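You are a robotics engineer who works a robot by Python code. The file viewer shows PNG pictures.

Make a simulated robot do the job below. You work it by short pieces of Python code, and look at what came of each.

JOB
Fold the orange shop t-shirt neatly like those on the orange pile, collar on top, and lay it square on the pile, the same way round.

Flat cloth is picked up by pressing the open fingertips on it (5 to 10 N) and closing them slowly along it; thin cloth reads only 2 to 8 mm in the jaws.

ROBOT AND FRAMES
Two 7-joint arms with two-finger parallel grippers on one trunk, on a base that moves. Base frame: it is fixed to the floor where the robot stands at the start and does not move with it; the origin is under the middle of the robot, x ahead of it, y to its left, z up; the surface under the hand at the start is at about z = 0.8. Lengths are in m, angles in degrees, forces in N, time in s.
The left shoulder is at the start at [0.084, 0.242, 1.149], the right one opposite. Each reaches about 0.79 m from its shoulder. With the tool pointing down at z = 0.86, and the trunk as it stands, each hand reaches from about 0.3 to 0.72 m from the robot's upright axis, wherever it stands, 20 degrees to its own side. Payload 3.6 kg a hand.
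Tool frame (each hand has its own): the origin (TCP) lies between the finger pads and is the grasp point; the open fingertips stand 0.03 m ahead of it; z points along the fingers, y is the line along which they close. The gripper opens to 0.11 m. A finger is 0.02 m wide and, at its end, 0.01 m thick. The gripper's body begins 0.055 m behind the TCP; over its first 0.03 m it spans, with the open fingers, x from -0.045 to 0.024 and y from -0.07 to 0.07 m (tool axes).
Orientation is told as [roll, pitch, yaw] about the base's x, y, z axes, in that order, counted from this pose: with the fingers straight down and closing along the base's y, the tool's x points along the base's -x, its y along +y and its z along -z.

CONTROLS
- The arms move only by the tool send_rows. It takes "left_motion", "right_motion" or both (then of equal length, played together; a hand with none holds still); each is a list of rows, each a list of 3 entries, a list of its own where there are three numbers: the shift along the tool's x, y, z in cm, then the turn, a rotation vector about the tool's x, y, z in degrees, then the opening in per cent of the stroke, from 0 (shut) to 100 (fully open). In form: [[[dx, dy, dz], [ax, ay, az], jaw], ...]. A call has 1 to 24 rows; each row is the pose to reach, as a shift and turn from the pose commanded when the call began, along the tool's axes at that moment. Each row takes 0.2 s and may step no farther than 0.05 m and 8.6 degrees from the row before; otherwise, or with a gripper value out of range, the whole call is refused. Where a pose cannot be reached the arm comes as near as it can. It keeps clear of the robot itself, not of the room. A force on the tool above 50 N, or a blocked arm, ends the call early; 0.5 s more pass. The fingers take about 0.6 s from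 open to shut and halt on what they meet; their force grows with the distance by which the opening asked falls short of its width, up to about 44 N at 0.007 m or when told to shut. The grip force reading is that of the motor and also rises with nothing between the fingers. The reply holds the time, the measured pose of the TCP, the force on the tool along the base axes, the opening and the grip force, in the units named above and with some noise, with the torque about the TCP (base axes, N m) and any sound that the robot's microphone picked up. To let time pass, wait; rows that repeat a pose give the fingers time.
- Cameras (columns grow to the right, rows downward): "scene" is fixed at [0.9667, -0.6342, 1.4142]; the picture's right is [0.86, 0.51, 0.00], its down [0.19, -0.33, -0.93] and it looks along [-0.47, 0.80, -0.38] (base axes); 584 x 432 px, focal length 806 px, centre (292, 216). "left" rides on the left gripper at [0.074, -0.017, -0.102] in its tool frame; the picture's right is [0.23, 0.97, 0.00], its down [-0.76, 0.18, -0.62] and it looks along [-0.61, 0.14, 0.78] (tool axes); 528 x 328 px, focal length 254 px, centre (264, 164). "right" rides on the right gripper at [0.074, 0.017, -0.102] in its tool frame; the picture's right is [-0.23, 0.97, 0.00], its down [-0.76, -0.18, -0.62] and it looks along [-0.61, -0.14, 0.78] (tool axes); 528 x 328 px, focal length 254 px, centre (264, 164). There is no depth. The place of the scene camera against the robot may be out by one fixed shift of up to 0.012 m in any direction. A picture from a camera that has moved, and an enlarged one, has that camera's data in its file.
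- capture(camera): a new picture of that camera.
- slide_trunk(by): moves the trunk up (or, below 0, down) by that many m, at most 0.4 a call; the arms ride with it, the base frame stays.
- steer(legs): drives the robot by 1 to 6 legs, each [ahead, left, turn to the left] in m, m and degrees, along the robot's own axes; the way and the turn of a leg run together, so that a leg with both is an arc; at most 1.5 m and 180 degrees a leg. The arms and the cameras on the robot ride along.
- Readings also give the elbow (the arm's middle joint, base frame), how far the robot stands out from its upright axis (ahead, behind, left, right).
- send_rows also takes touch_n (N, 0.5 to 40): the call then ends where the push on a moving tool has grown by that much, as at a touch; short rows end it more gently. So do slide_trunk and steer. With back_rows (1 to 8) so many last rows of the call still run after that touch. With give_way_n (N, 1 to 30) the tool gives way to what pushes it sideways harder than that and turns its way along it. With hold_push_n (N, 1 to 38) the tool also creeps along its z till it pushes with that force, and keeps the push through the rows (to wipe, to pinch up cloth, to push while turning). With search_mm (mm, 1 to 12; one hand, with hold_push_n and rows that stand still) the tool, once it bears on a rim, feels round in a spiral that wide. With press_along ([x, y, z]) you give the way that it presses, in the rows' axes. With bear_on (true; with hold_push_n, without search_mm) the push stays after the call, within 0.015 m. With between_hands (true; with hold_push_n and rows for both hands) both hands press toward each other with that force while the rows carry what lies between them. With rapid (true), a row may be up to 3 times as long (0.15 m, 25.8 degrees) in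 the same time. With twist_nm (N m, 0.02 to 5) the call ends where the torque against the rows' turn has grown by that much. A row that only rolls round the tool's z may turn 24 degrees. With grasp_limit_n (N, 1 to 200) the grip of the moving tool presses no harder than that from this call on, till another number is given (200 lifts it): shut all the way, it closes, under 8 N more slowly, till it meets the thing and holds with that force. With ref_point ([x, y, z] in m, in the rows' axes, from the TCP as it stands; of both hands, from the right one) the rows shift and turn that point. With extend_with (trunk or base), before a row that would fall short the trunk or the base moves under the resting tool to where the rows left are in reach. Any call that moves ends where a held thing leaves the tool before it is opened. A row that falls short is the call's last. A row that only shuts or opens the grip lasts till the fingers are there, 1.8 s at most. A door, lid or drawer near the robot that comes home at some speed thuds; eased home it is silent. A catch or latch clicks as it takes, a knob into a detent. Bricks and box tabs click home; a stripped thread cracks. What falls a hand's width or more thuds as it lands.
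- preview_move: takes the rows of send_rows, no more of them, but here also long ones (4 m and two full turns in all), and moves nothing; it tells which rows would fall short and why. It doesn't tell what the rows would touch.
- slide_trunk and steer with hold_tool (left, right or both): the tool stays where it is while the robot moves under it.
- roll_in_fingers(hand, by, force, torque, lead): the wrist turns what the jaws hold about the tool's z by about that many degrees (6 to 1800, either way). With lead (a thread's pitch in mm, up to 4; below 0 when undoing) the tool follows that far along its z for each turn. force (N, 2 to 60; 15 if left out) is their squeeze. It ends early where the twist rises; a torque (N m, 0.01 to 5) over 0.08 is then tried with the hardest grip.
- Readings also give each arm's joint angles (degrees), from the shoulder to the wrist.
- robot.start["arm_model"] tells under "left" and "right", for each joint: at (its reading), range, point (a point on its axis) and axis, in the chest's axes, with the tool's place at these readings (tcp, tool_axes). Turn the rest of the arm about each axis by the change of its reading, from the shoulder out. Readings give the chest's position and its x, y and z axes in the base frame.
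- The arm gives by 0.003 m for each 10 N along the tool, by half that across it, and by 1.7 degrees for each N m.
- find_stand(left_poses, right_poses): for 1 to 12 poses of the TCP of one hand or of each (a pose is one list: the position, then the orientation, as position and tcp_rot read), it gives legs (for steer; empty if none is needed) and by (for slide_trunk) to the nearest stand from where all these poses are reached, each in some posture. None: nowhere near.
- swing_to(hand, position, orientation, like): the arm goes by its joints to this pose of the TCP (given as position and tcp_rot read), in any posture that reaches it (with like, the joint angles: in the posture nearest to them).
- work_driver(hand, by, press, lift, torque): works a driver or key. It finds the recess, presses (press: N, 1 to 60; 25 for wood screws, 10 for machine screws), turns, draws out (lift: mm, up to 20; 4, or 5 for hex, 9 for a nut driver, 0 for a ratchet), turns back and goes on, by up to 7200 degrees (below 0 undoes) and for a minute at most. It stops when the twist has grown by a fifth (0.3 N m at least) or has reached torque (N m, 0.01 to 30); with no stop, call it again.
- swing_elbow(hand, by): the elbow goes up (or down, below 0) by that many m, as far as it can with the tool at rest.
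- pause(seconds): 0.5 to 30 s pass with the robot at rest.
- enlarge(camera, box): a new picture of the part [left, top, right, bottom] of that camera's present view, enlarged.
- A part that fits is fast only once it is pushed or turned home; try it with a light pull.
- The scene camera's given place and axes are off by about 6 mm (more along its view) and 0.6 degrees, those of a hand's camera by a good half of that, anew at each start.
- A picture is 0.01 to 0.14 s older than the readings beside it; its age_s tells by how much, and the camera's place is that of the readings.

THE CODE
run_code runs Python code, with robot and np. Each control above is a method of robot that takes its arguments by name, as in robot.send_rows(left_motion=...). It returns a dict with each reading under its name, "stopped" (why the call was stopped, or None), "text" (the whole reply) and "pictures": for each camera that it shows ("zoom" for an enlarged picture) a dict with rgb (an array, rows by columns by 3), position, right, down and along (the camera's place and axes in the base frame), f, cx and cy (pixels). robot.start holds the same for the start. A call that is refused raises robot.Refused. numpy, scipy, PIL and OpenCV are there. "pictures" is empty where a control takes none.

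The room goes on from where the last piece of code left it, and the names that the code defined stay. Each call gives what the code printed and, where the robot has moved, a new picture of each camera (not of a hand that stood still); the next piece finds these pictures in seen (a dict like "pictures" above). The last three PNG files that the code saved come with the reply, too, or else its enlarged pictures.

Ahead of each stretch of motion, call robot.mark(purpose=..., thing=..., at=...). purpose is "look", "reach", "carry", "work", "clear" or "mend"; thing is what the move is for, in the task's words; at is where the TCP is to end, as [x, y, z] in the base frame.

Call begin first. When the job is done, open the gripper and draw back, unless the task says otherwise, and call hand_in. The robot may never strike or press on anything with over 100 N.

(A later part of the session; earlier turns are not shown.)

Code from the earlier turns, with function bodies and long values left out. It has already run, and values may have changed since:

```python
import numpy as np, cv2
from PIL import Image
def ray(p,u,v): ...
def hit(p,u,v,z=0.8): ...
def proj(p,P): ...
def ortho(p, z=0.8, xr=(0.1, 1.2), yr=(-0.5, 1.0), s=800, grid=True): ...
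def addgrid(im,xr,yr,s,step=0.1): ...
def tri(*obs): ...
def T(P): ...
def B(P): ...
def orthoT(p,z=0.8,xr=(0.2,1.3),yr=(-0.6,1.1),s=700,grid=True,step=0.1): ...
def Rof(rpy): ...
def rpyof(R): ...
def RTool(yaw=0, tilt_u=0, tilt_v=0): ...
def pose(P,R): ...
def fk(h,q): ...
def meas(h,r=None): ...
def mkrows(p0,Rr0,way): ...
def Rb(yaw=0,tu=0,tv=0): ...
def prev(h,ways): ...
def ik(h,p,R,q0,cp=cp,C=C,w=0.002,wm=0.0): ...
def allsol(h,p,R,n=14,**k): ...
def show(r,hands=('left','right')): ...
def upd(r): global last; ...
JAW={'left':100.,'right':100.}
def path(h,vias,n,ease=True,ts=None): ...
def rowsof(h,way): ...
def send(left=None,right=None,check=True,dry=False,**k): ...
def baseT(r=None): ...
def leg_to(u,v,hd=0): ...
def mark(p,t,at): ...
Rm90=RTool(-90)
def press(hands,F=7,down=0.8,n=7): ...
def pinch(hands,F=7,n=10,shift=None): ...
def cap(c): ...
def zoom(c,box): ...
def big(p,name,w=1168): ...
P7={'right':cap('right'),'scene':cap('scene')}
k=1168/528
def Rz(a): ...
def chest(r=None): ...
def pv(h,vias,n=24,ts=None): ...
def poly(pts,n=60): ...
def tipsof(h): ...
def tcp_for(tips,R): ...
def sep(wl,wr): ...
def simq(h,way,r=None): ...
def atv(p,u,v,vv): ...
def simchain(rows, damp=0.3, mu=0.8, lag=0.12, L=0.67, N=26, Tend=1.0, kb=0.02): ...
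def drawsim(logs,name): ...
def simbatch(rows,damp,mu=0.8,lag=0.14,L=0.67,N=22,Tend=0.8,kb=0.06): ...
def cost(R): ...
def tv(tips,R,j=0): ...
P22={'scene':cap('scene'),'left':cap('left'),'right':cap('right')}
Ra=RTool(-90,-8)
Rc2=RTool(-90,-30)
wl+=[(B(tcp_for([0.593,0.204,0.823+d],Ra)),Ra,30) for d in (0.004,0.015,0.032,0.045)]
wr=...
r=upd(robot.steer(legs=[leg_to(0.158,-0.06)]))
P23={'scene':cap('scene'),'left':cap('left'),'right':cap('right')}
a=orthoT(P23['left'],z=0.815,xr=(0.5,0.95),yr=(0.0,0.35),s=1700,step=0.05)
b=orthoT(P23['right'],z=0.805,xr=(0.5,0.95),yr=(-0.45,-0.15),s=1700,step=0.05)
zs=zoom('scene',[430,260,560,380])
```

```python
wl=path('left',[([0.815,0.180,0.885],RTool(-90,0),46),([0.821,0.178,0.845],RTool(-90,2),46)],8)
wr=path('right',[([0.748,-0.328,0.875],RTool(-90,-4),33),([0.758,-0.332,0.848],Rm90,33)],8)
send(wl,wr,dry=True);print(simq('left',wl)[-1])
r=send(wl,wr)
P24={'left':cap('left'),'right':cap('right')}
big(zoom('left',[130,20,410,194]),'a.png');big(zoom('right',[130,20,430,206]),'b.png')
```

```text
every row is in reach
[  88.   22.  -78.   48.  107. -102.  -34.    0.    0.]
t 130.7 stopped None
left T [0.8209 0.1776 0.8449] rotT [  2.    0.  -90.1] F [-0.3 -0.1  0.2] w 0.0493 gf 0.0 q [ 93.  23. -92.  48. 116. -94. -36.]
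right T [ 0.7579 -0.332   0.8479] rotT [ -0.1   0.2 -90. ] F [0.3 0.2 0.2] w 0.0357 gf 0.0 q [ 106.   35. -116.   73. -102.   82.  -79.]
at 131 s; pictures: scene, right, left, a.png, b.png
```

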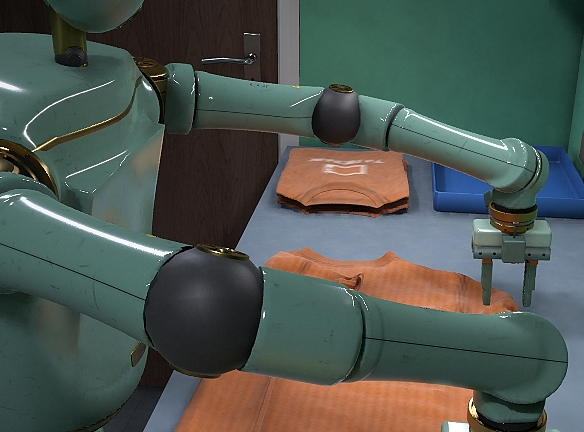

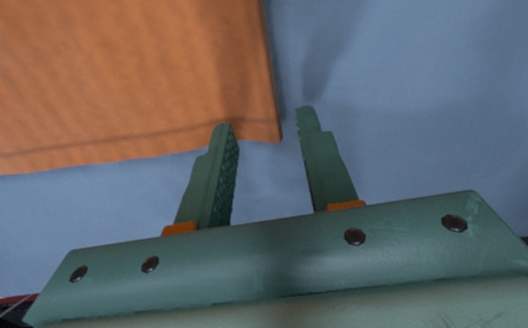

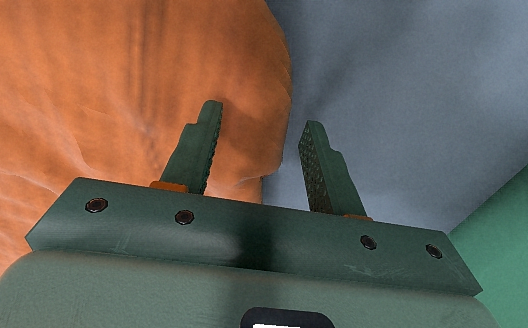

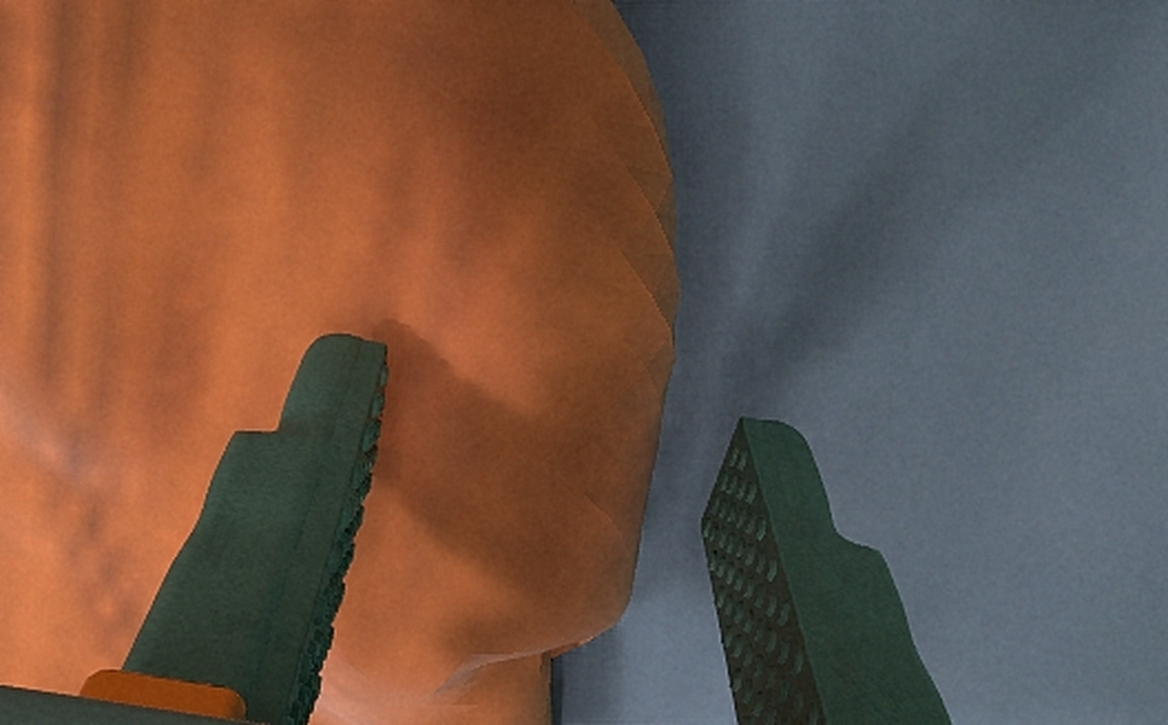

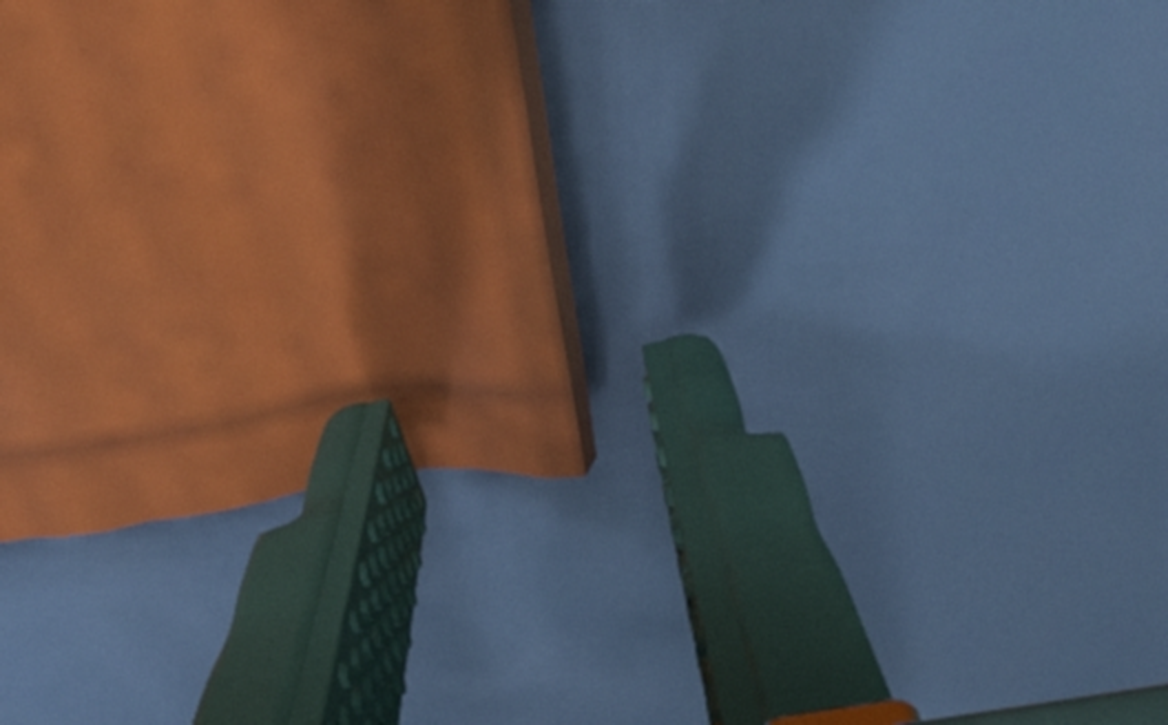

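```python
print(T(tri((P23['right'],385,122),(P24['right'],282,140))[0]))
def press2(sh,F=5,n=7):
    a={h+'_motion':[[[float(x) for x in meas(h)[1].T@B(s)*100],[0,0,0],JAW[h]]]*n for h,s in sh.items()}
    r=upd(robot.send_rows(**a,hold_push_n=F)); show(r,list(sh)); return r
def pinch2(sh,F=5,n=7,lim=14):
    a={}
    for h,s in sh.items():
        d=meas(h)[1].T@B(s)*100;J=JAW[h];js=list(np.linspace(J,13,n+1)[1:])+[0,0,0]
        a[h+'_motion']=[[[float(x) for x in d*min(1,(J-j)/(J-3))],[0,0,0],float(j)] for j in js]
    r=upd(robot.send_rows(**a,hold_push_n=F,grasp_limit_n=lim))
    for h in sh: JAW[h]=0.
    show(r,list(sh)); return r
r=press2({'left':[0,0,-0.008],'right':[0,0.007,-0.007]})
r=pinch2({'left':[-0.021,0,0],'right':[-0.015,0,0]})
big(zoom('left',[130,20,410,194]),'a.png');big(zoom('right',[130,20,430,206]),'b.png')
```

```text
[ 0.7661 -0.3422  0.8225]
t 132.9 stopped None
left T [0.8207 0.1776 0.8295] rotT [  1.9   0.  -90.1] F [0.1 0.4 5.1] w 0.0493 gf 0.0 q [ 92.  22. -92.  45. 114. -93. -38.]
right T [ 0.7578 -0.3254  0.8337] rotT [ -0.2   0.1 -89.9] F [ 0.8 -1.3  5.8] w 0.0357 gf 0.1 q [ 104.   34. -115.   71. -103.   80.  -78.]
t 135.8 stopped None
left T [0.7994 0.1773 0.8287] rotT [  2.1   0.  -90.2] F [-1.  -0.1  4.1] w 0.0053 gf 8.7 q [ 92.  27. -93.  57. 113. -92. -32.]
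right T [ 0.7433 -0.3252  0.8341] rotT [  0.1  -0.1 -89.8] F [1.6 0.5 5.1] w 0.0024 gf 14.3 q [ 105.   36. -116.   77. -104.   80.  -74.]
at 136 s; pictures: scene, right, left, a.png, b.png
```

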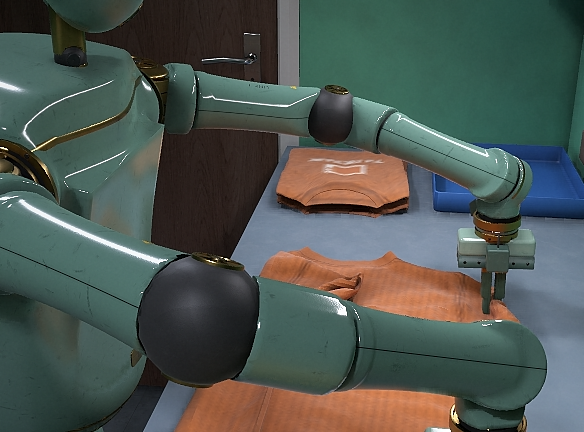

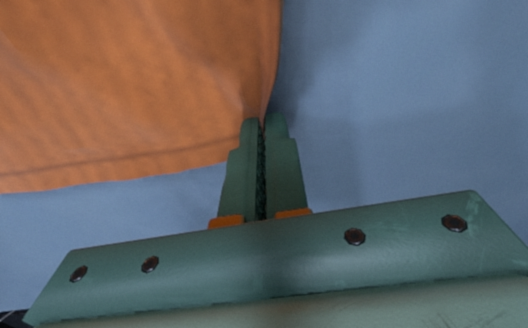

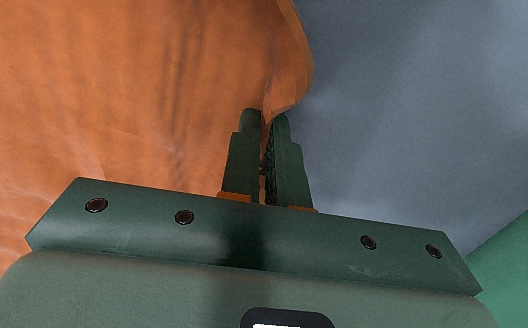

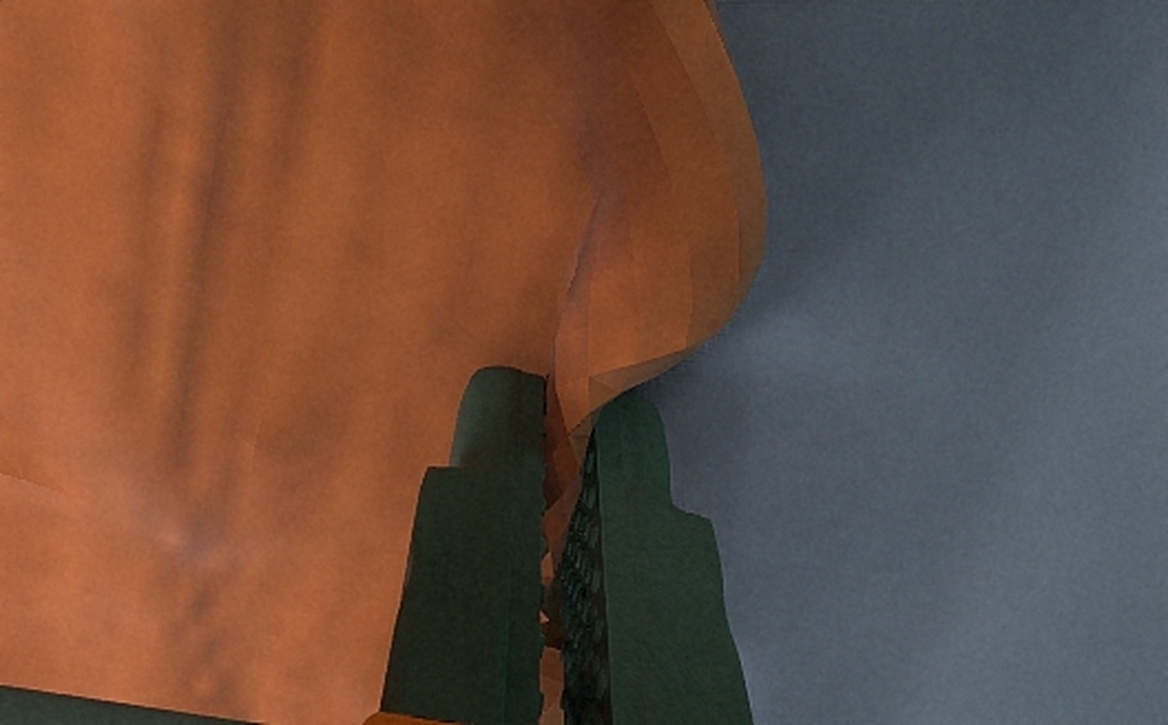

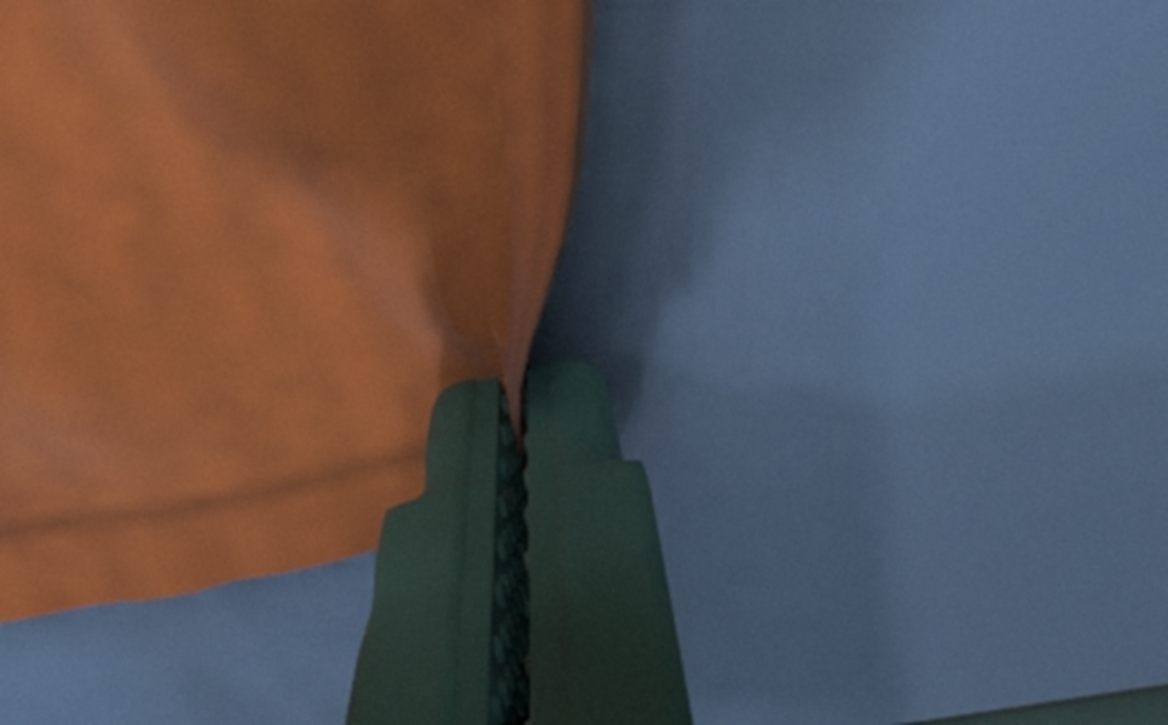

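```python
mark('work','orange t-shirt: fold the far side over',[0.56,0.19,0.86])
wl=path('left',[tv([0.782,0.179,0.858],RTool(-90,8)),tv([0.70,0.183,0.908],RTool(-90,22))],9)
wr=path('right',[tv([0.727,-0.324,0.850],RTool(-90,6)),tv([0.66,-0.321,0.890],RTool(-90,20))],9)
r=send(wl,wr)
assert r['left_grip_width']>0.002 and r['right_grip_width']>0.0015
```

```text
t 138.1 stopped None
left T [0.6889 0.1824 0.934 ] rotT [ 21.9  -0.1 -89.8] F [-0.  -0.1  0. ] w 0.0046 gf 15.4 q [102.  55. -93. 116.  96. -91.   1.]
right T [ 0.6489 -0.3213  0.9165] rotT [ 19.9   0.4 -90.3] F [-0.5  0.3 -0.3] w 0.0024 gf 14.1 q [ 119.   58. -117.  123. -130.   78.  -43.]
at 139 s; pictures: scene, right, left
```

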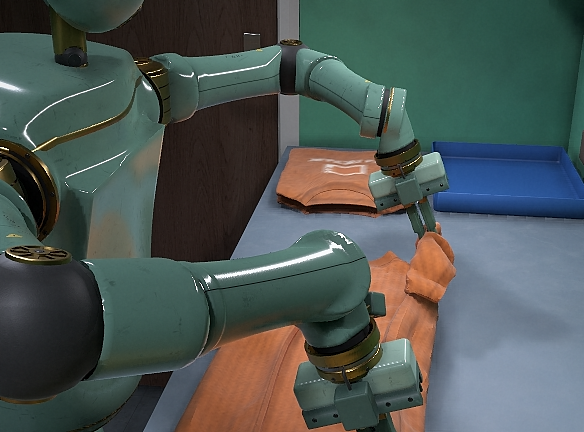

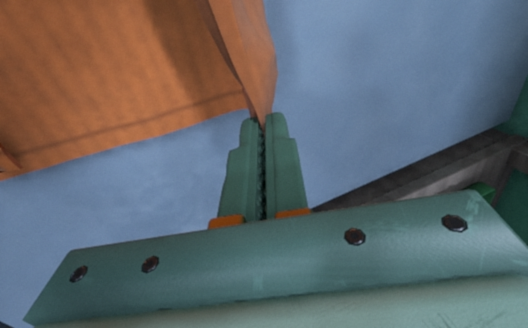

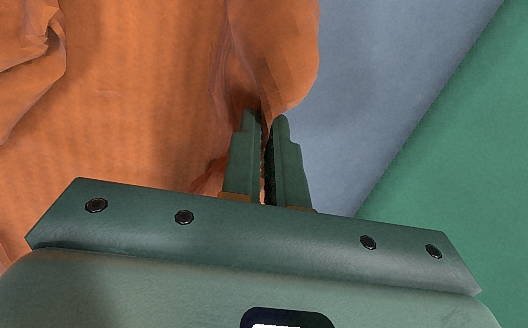

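```python
r=upd(robot.steer(legs=[leg_to(0.07,-0.19)],hold_tool='both')); show(r); print(baseT())
wl=path('left',[tv([0.625,0.187,0.892],RTool(-90,33)),tv([0.580,0.189,0.838],RTool(-90,45))],10)
wr=path('right',[tv([0.597,-0.317,0.870],RTool(-90,30)),tv([0.560,-0.315,0.820],RTool(-90,40))],10)
r=send(wl,wr)
P25={'scene':cap('scene'),'left':cap('left'),'right':cap('right')}
a=orthoT(P25['left'],z=0.803,xr=(0.3,0.8),yr=(0.0,0.4),s=1500,step=0.05);b=orthoT(P25['right'],z=0.807,xr=(0.3,0.8),yr=(-0.4,0.0),s=1500,step=0.05)
Image.fromarray(np.hstack([a,b])).save('a.png')
Image.fromarray(orthoT(P25['scene'],z=0.803,xr=(0.3,0.8),yr=(-0.3,0.6),s=1200,step=0.05)).save('b.png')
big(zoom('scene',[250,205,470,370]),'c.png')
```

```text
t 142.8 stopped None
left T [0.6895 0.1827 0.9337] rotT [ 22.1   0.1 -89.6] F [-0.4 -0.3  0. ] w 0.0046 gf 15.7 q [ 99.  57. -89.  88. 100. -82. -33.]
right T [ 0.649  -0.3214  0.9161] rotT [ 19.8   0.4 -90. ] F [-0.6  0.   0.2] w 0.0024 gf 14.2 q [ 113.   30. -111.   99. -124.   78.  -40.]
[ 0.0697 -0.1914  0.3   ]
Traceback (most recent call last):
  File "code68", line 5, in <module>
    r=send(wl,wr)
  File "code11", line 39, in send
    if 'every row is in reach' not in t or 'fall short' in t: raise RuntimeError(t)
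                                                              ^^^^^^^^^^^^^^^^^^^^^
RuntimeError: right hand would fall short: row 10 (row 10: joint 3, 5 at its end (1 is at the shoulder); short by 0.009 m and 1.0 degrees; another posture of the arm reaches the last pose; with extend_with the robot looks for a place from which the rows are in reach)
at 143 s; pictures: scene
```

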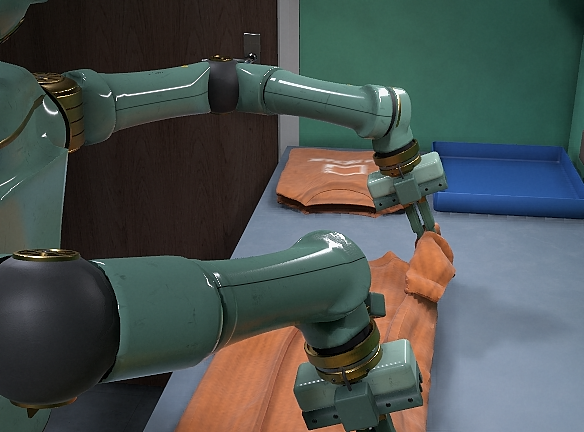

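```python
wl=path('left',[tv([0.625,0.187,0.892],RTool(-90,33)),tv([0.580,0.189,0.838],RTool(-90,42))],10)
wr=path('right',[tv([0.597,-0.317,0.870],RTool(-90,26)),tv([0.560,-0.315,0.820],RTool(-90,30))],10)
r=send(wl,wr)
P25={'scene':cap('scene'),'left':cap('left'),'right':cap('right')}
a=orthoT(P25['left'],z=0.803,xr=(0.3,0.8),yr=(0.0,0.4),s=1500,step=0.05);b=orthoT(P25['right'],z=0.807,xr=(0.3,0.8),yr=(-0.4,0.0),s=1500,step=0.05)
Image.fromarray(np.hstack([a,b])).save('a.png')
Image.fromarray(orthoT(P25['scene'],z=0.803,xr=(0.3,0.8),yr=(-0.3,0.6),s=1200,step=0.05)).save('b.png')
big(zoom('scene',[250,205,470,370]),'c.png')
```

```text
t 145.9 stopped None
left T [0.5592 0.1889 0.86  ] rotT [ 42.1  -0.2 -90. ] F [-0.1  0.3  0.2] w 0.0046 gf 15.5 q [ 80.  83. -93. 125.  46. -54.  -8.]
right T [ 0.5452 -0.3146  0.8463] rotT [ 29.8   0.1 -90.1] F [-0.1 -0.3  0. ] w 0.0024 gf 13.8 q [ 107.   33. -120.  125. -159.   84.   -8.]
at 149 s; pictures: scene, right, left, a.png, b.png, c.png
```

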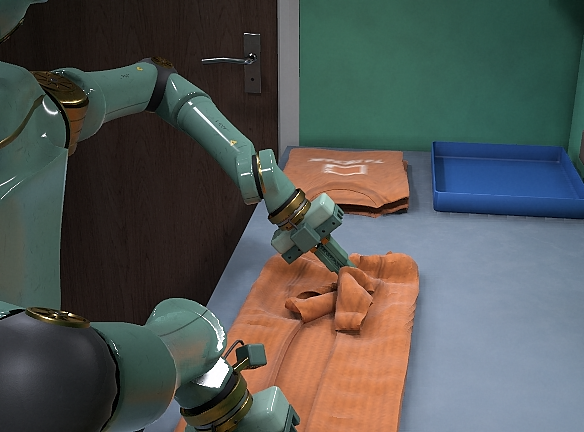

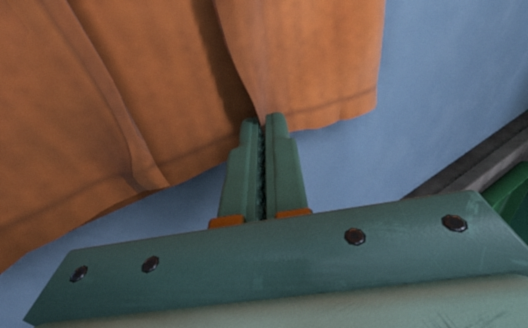

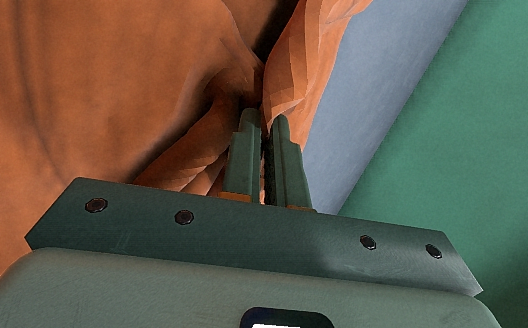

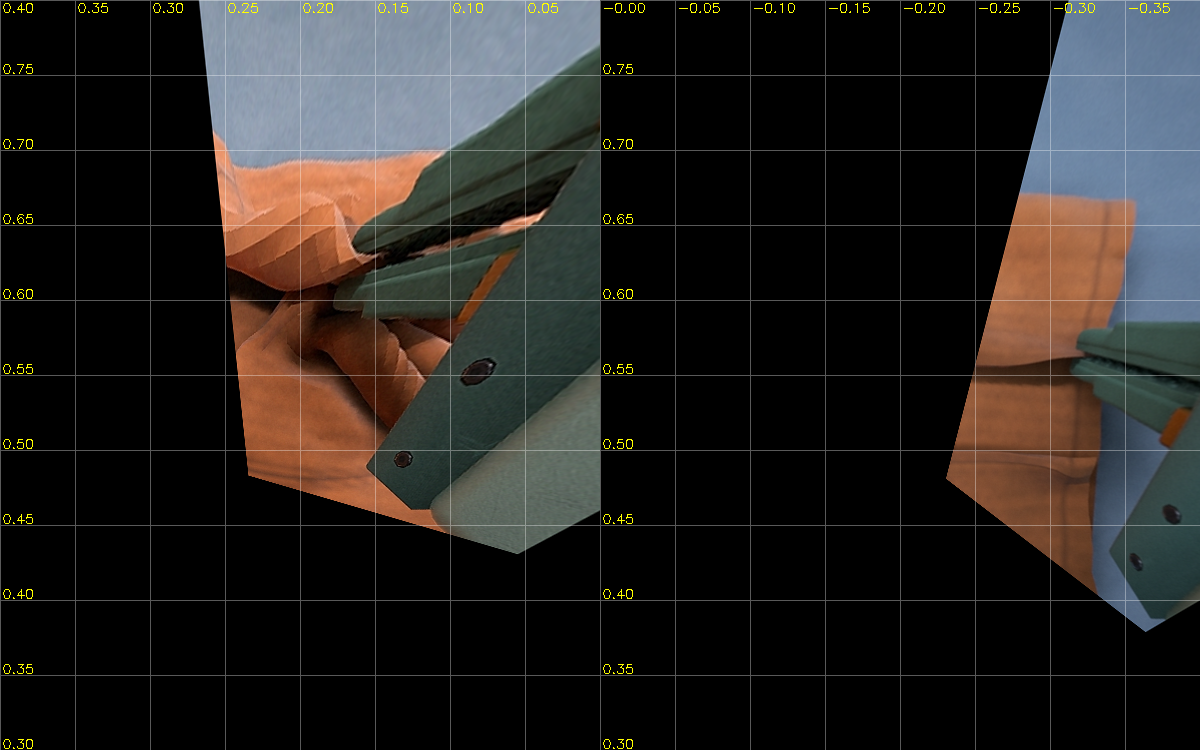

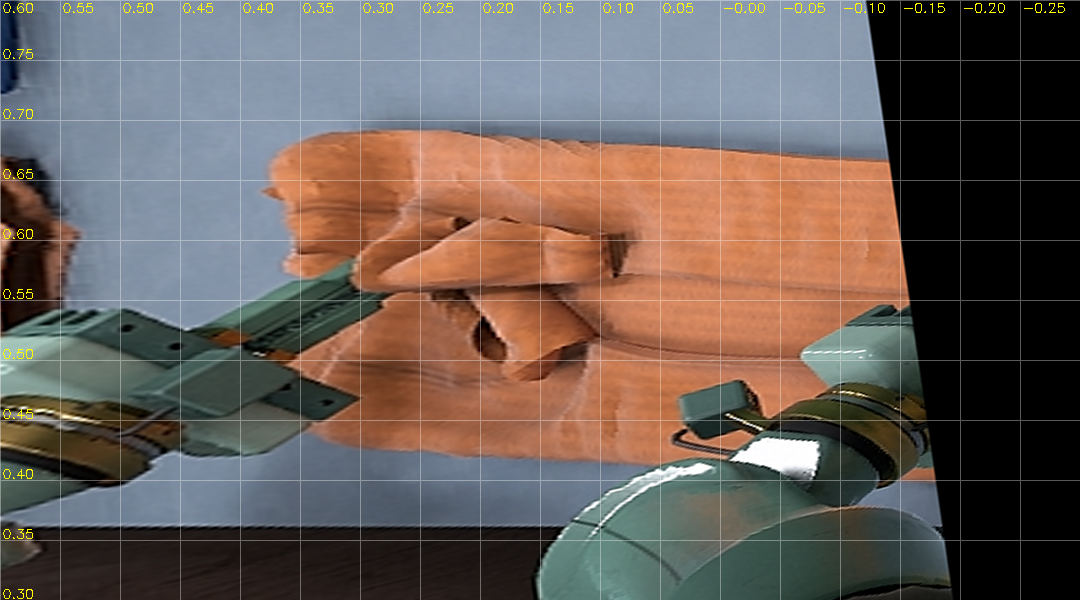

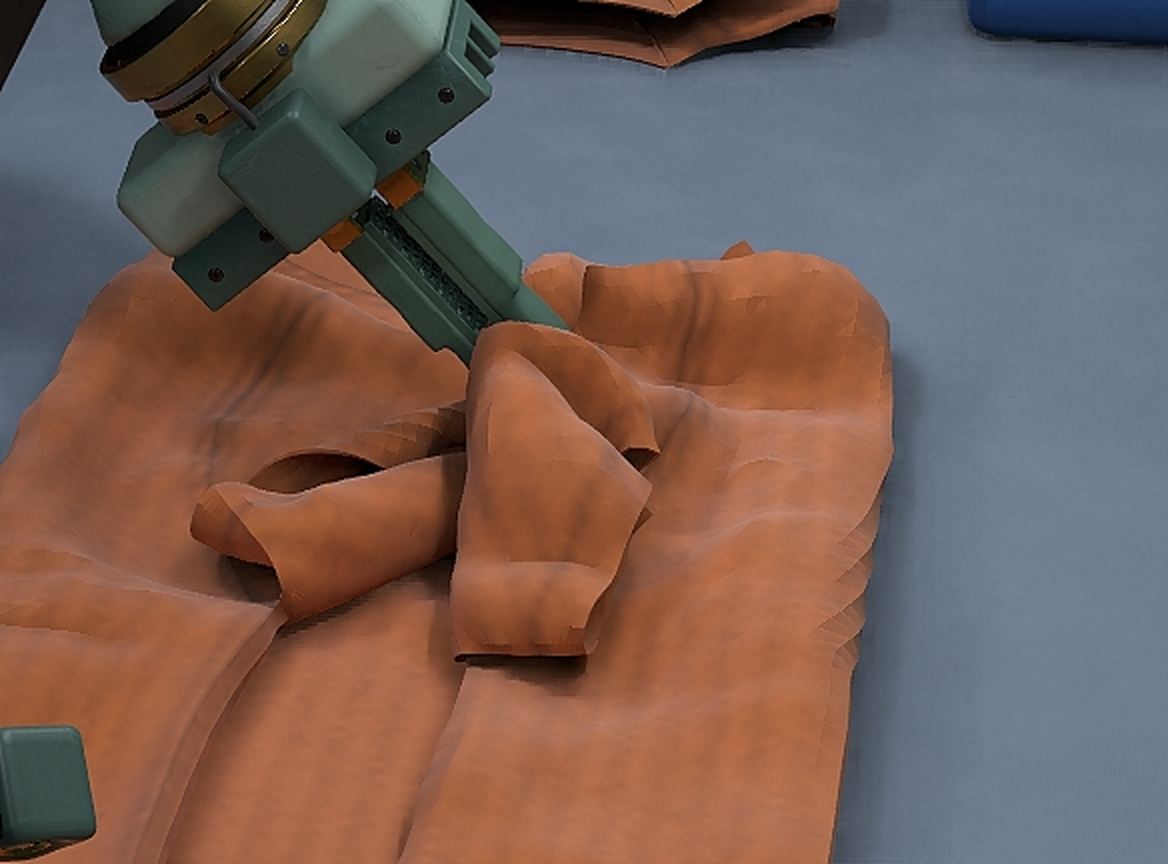

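```python
Ra=RTool(-90,42);Rc2=RTool(-90,29)
wl=path('left',[tv([0.574,0.189,0.834],Ra)],3);wr=path('right',[tv([0.549,-0.318,0.819],Rc2)],3)
wl+=[(B(tcp_for([0.566,0.189,0.836],Ra)),Ra,j) for j in (12,24,26)]
wr+=[(B(tcp_for([0.541,-0.318,0.823],Rc2)),Rc2,j) for j in (12,24,26)]
for d in (0.008,0.022,0.04,0.055):
    Rx=RTool(-90,42-d*250);Ry=RTool(-90,29-d*300)
    wl.append((B(tcp_for([0.566-0.4*d,0.189,0.836+d],Rx)),Rx,28));wr.append((B(tcp_for([0.541-0.2*d,-0.318,0.823+d],Ry)),Ry,28))
mark('clear','orange t-shirt, far side',[0.53,0.19,0.92])
r=send(wl,wr)
P26={'scene':cap('scene'),'left':cap('left'),'right':cap('right')}
zs=zoom('scene',[270,235,420,355]);big(zs,'c.png');big(P26['left'],'a.png',1056)
```

```text
t 152.0 stopped None
left T [0.5301 0.1889 0.9181] rotT [ 28.3   0.3 -90. ] F [-0.4  0.3  0. ] w 0.0304 gf 0.0 q [ 88.  86. -85. 129.  84. -76. -19.]
right T [ 0.5227 -0.3185  0.9068] rotT [ 12.8   0.1 -89.9] F [ 0.1 -0.2 -0.1] w 0.0318 gf 0.2 q [ 114.   36. -112.  123. -127.   85.  -26.]
at 152 s; pictures: scene, right, left, c.png, a.png
```

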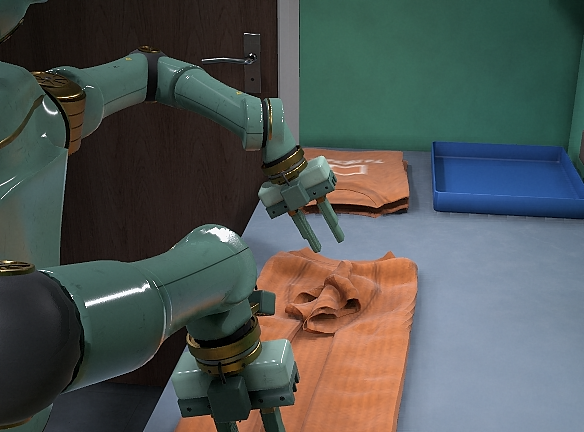

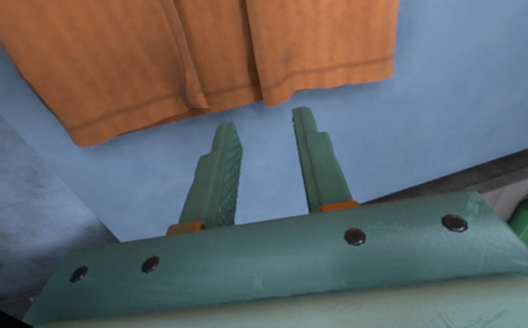

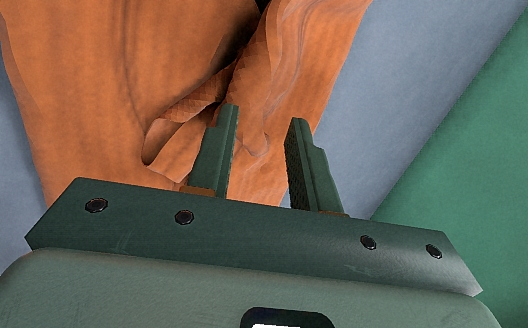

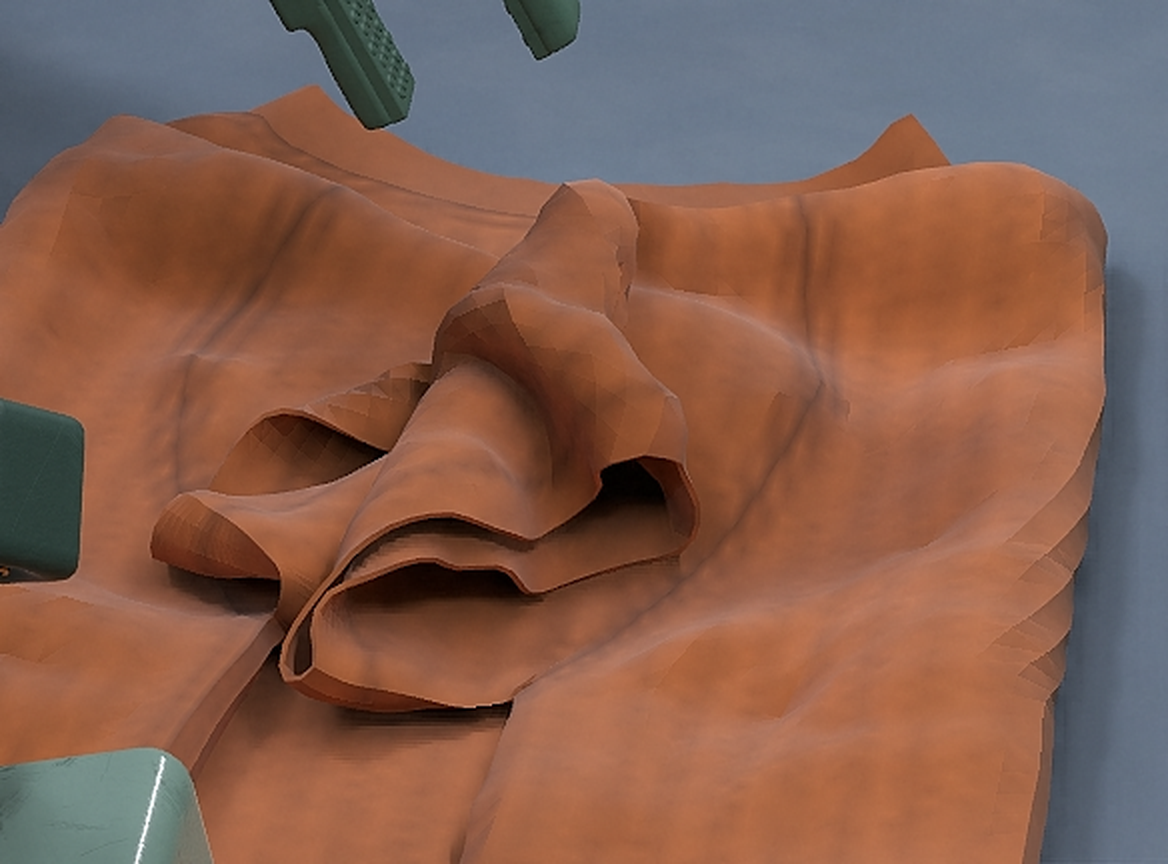

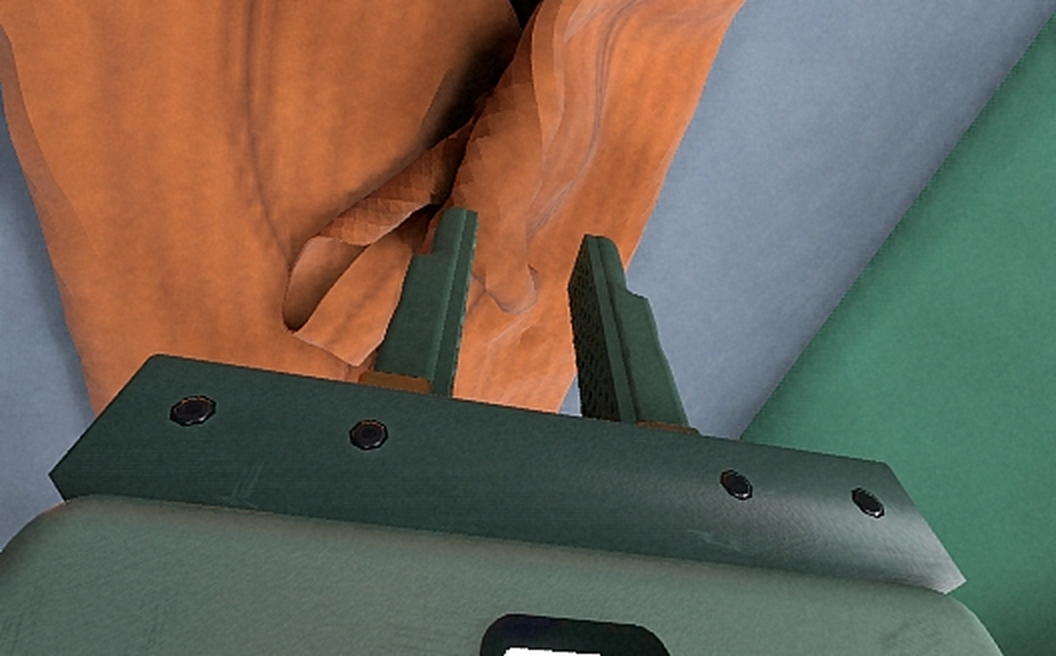

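```python
mark('reach','orange t-shirt, far sleeve cuff',[0.60,0.13,0.85])
wl=path('left',[([0.585,0.155,0.935],RTool(-90,5),45)],6)
r=send(wl)
P27={'left':cap('left')}
zl=zoom('left',[110,0,420,192]);big(zl,'a.png')
Image.fromarray(orthoT(P27['left'],z=0.825,xr=(0.4,0.72),yr=(0.0,0.32),s=2500,step=0.05)).save('b.png')
```

```text
t 153.7 stopped None
left T [0.5857 0.1546 0.9345] rotT [  4.9  -0.3 -90. ] F [-0.2  0.2  0.1] w 0.0504 gf 0.0 q [ 100.   63.  -89.  103.  119. -104.  -17.]
at 154 s; pictures: scene, left, a.png, b.png
```

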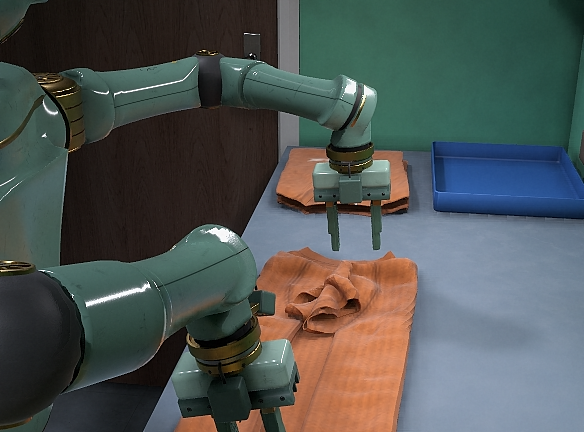

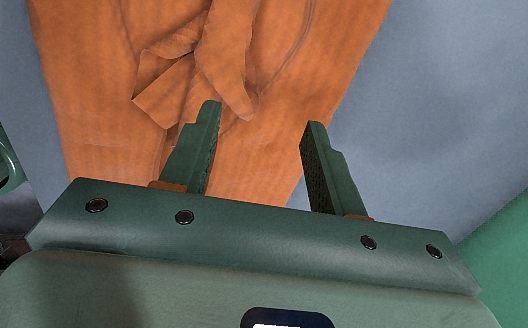

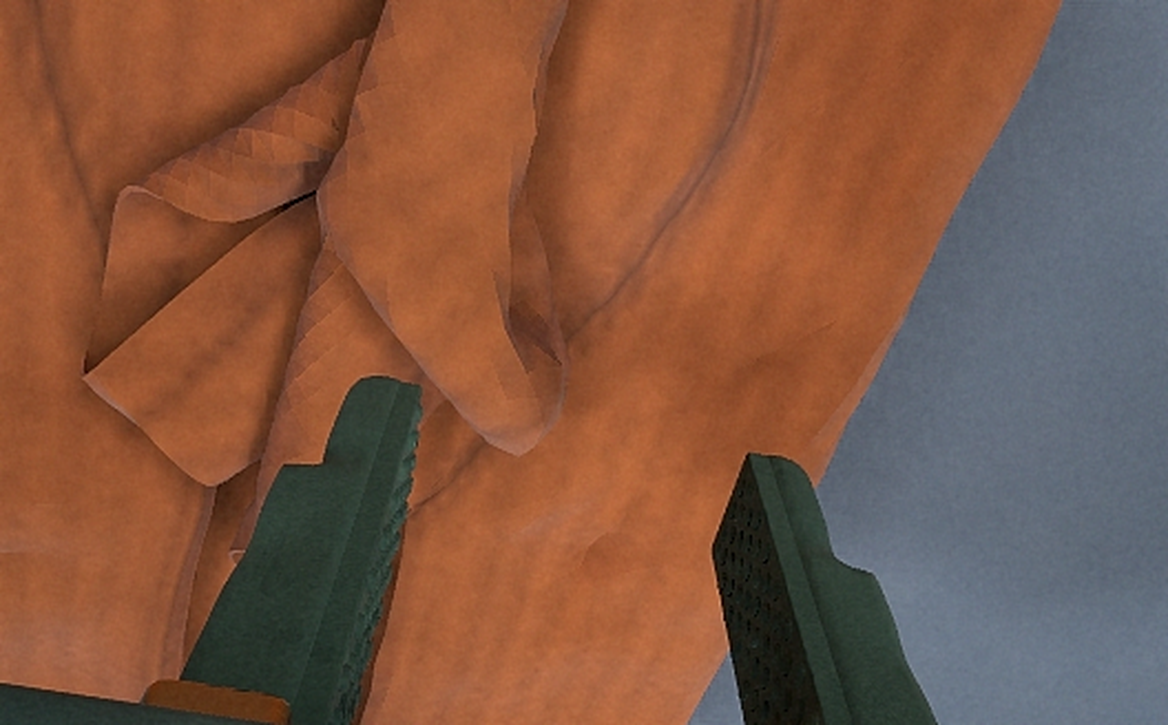

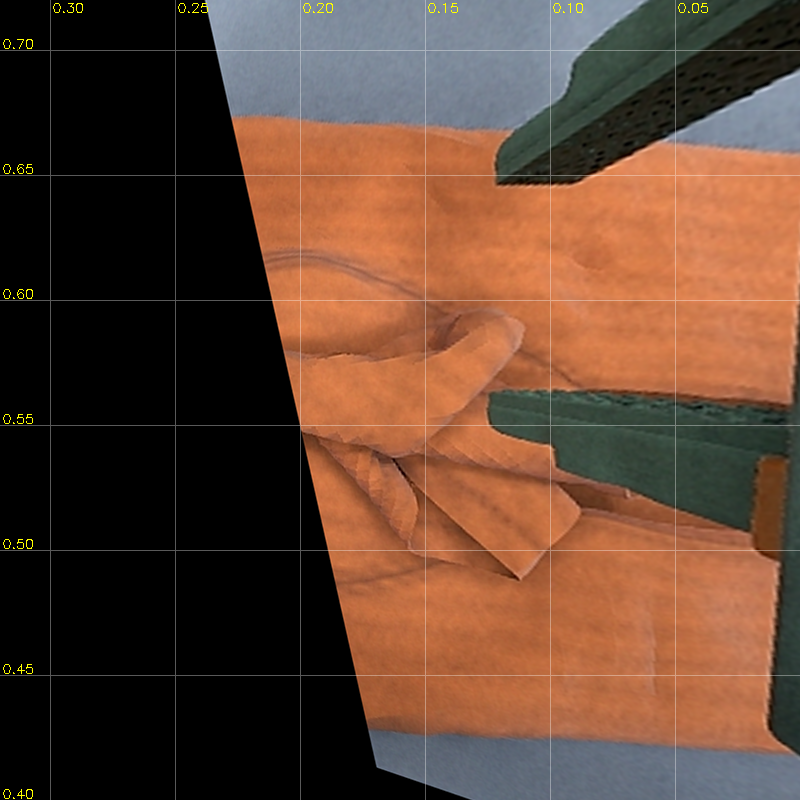

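```python
for nm,a_,b_ in [('far tip top',(520,455),(660,457)),('far tip right',(567,365),(698,520)),('lump',(318,190),(450,340)),('near corner',(85,377),(152,545)),('near cuff',(125,188),(272,412)),('near armpit',(210,486),(280,620)),('far low',(233,553),(285,680))]:
    X,e=tri((zl,a_[0]/k,a_[1]/k),(zs,b_[0]/2,b_[1]/2));print(nm,T(X),e)
X,e=tri((zl,520/k,455/k),(P26['left'],257,156));print('tip LL',T(X),e)
X,e=tri((zl,85/k,377/k),(P26['left'],146,165));print('near corner LL',T(X),e)
for px in [(500,285),(590,182),(130,117),(1020,165),(910,115),(315,87)]: print(px,[atv(zs,px[0]/2,px[1]/2,v) for v in (0.16,0.22,0.30,0.37)])
```

```text
far tip top [0.5914 0.1199 0.8409] [0.0042, 0.0042]
far tip right [0.6    0.1338 0.8191] [0.0033, 0.0033]
lump [0.5428 0.1689 0.8408] [0.0038, 0.0038]
near corner [0.4886 0.1093 0.8187] [0.0017, 0.0017]
near cuff [0.5051 0.1574 0.8272] [0.0043, 0.0043]
near armpit [0.5176 0.0837 0.8178] [0.0033, 0.0033]
far low [0.5222 0.0621 0.8163] [0.0025, 0.0025]
tip LL [0.588  0.1141 0.8327] [0.0009, 0.0009]
near corner LL [0.4873 0.1098 0.8205] [0.0002, 0.0002]
(500, 285) [array([0.558 , 0.16  , 0.8589]), array([0.5527, 0.22  , 0.829 ]), array([0.5457, 0.3   , 0.789 ]), array([0.5396, 0.37  , 0.7541])]
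(590, 182) [array([0.5766, 0.16  , 0.8846]), array([0.5723, 0.22  , 0.856 ]), array([0.5667, 0.3   , 0.8179]), array([0.5617, 0.37  , 0.7846])]
(130, 117) [array([0.478 , 0.16  , 0.8932]), array([0.4684, 0.22  , 0.8651]), array([0.4556, 0.3   , 0.8276]), array([0.4445, 0.37  , 0.7948])]
(1020, 165) [array([0.6664, 0.16  , 0.8947]), array([0.667 , 0.22  , 0.8666]), array([0.6678, 0.3   , 0.8293]), array([0.6685, 0.37  , 0.7966])]
(910, 115) [array([0.6431, 0.16  , 0.9046]), array([0.6424, 0.22  , 0.8771]), array([0.6415, 0.3   , 0.8405]), array([0.6408, 0.37  , 0.8084])]
(315, 87) [array([0.5177, 0.16  , 0.9028]), array([0.5103, 0.22  , 0.8752]), array([0.5004, 0.3   , 0.8384]), array([0.4917, 0.37  , 0.8063])]
at 154 s; pictures: none, as the robot has not moved
```

```python
Ra=RTool(-90,-10)
wl=path('left',[tv([0.590,0.127,0.86],Ra,38),tv([0.590,0.125,0.8205],Ra,36)],7)
wl+=[(B(tcp_for([0.590,0.125,0.8205+dz],Ra)),Ra,j) for j,dz in ((28,0),(20,0),(13,0),(0,0),(0,0),(0,0))]
r=send(wl,grasp_limit_n=10)
mark('work','orange t-shirt: lay the far sleeve flat',[0.47,0.18,0.85])
big(zoom('left',[130,0,410,174]),'a.png')
```

```text
t 158.6 stopped None
left T [0.5953 0.1251 0.8498] rotT [ -9.9   0.4 -90.1] F [-0.5 -0.1  0.2] w 0.0021 gf 18.8 q [  92.   49.  -93.   86.  124. -107.  -20.]
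at 159 s; pictures: scene, left, a.png
```

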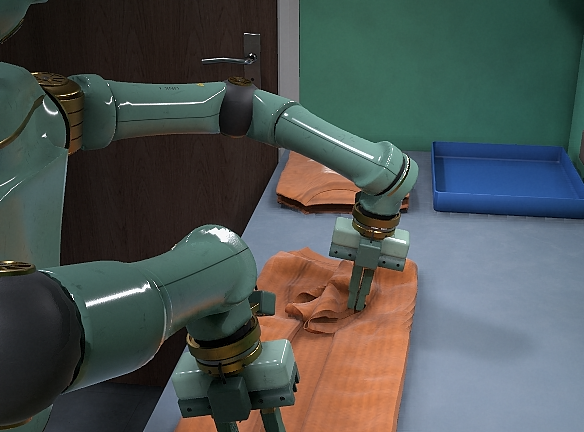

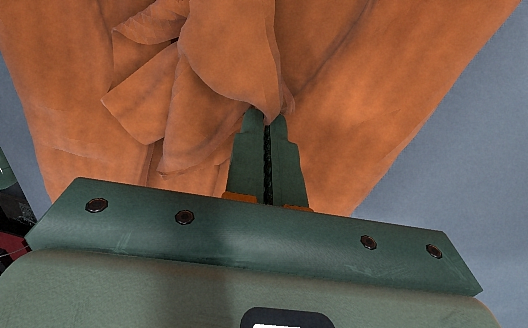

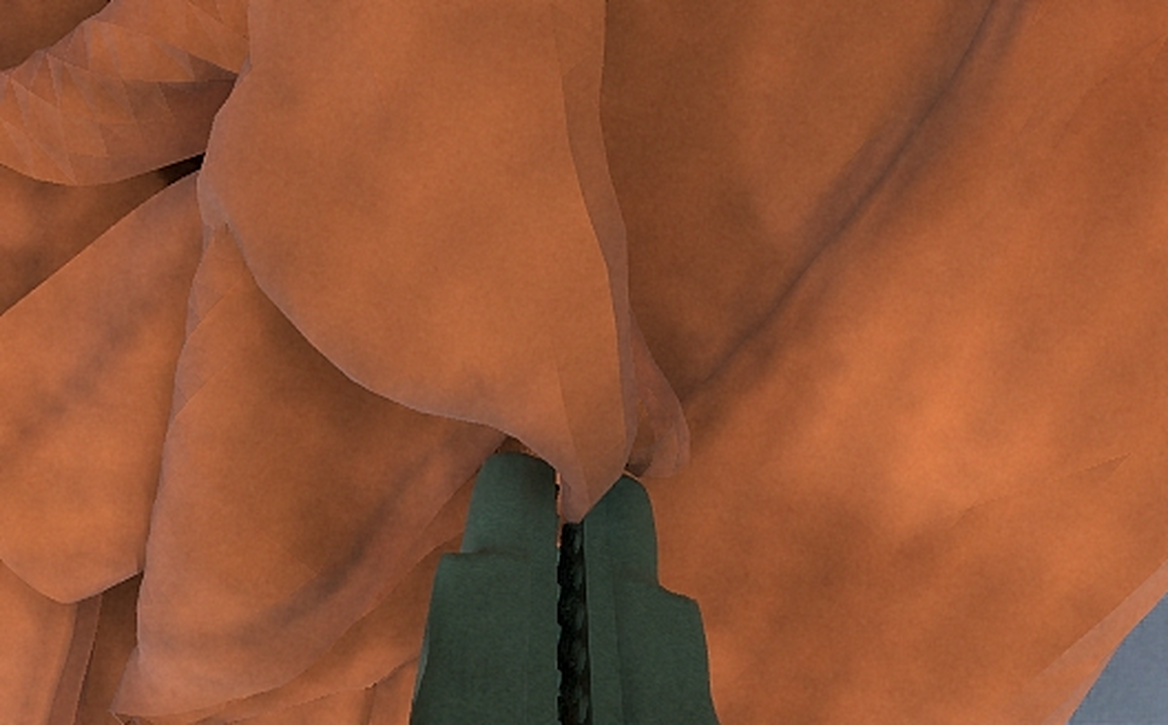

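```python
wl=path('left',[tv([0.578,0.13,0.858],RTool(-90,-3)),tv([0.535,0.15,0.872],RTool(-90,10)),tv([0.495,0.168,0.852],RTool(-90,22))],10)
r=send(wl)
zs=zoom('scene',[255,225,425,360]);big(zs,'c.png')
```

```text
t 161.1 stopped None
left T [0.4837 0.1683 0.8801] rotT [ 21.8  -0.1 -90.1] F [-0.1  0.2  0. ] w 0.0021 gf 18.9 q [ 85.  86. -89. 135.  82. -78. -13.]
at 161 s; pictures: scene, left, c.png
```

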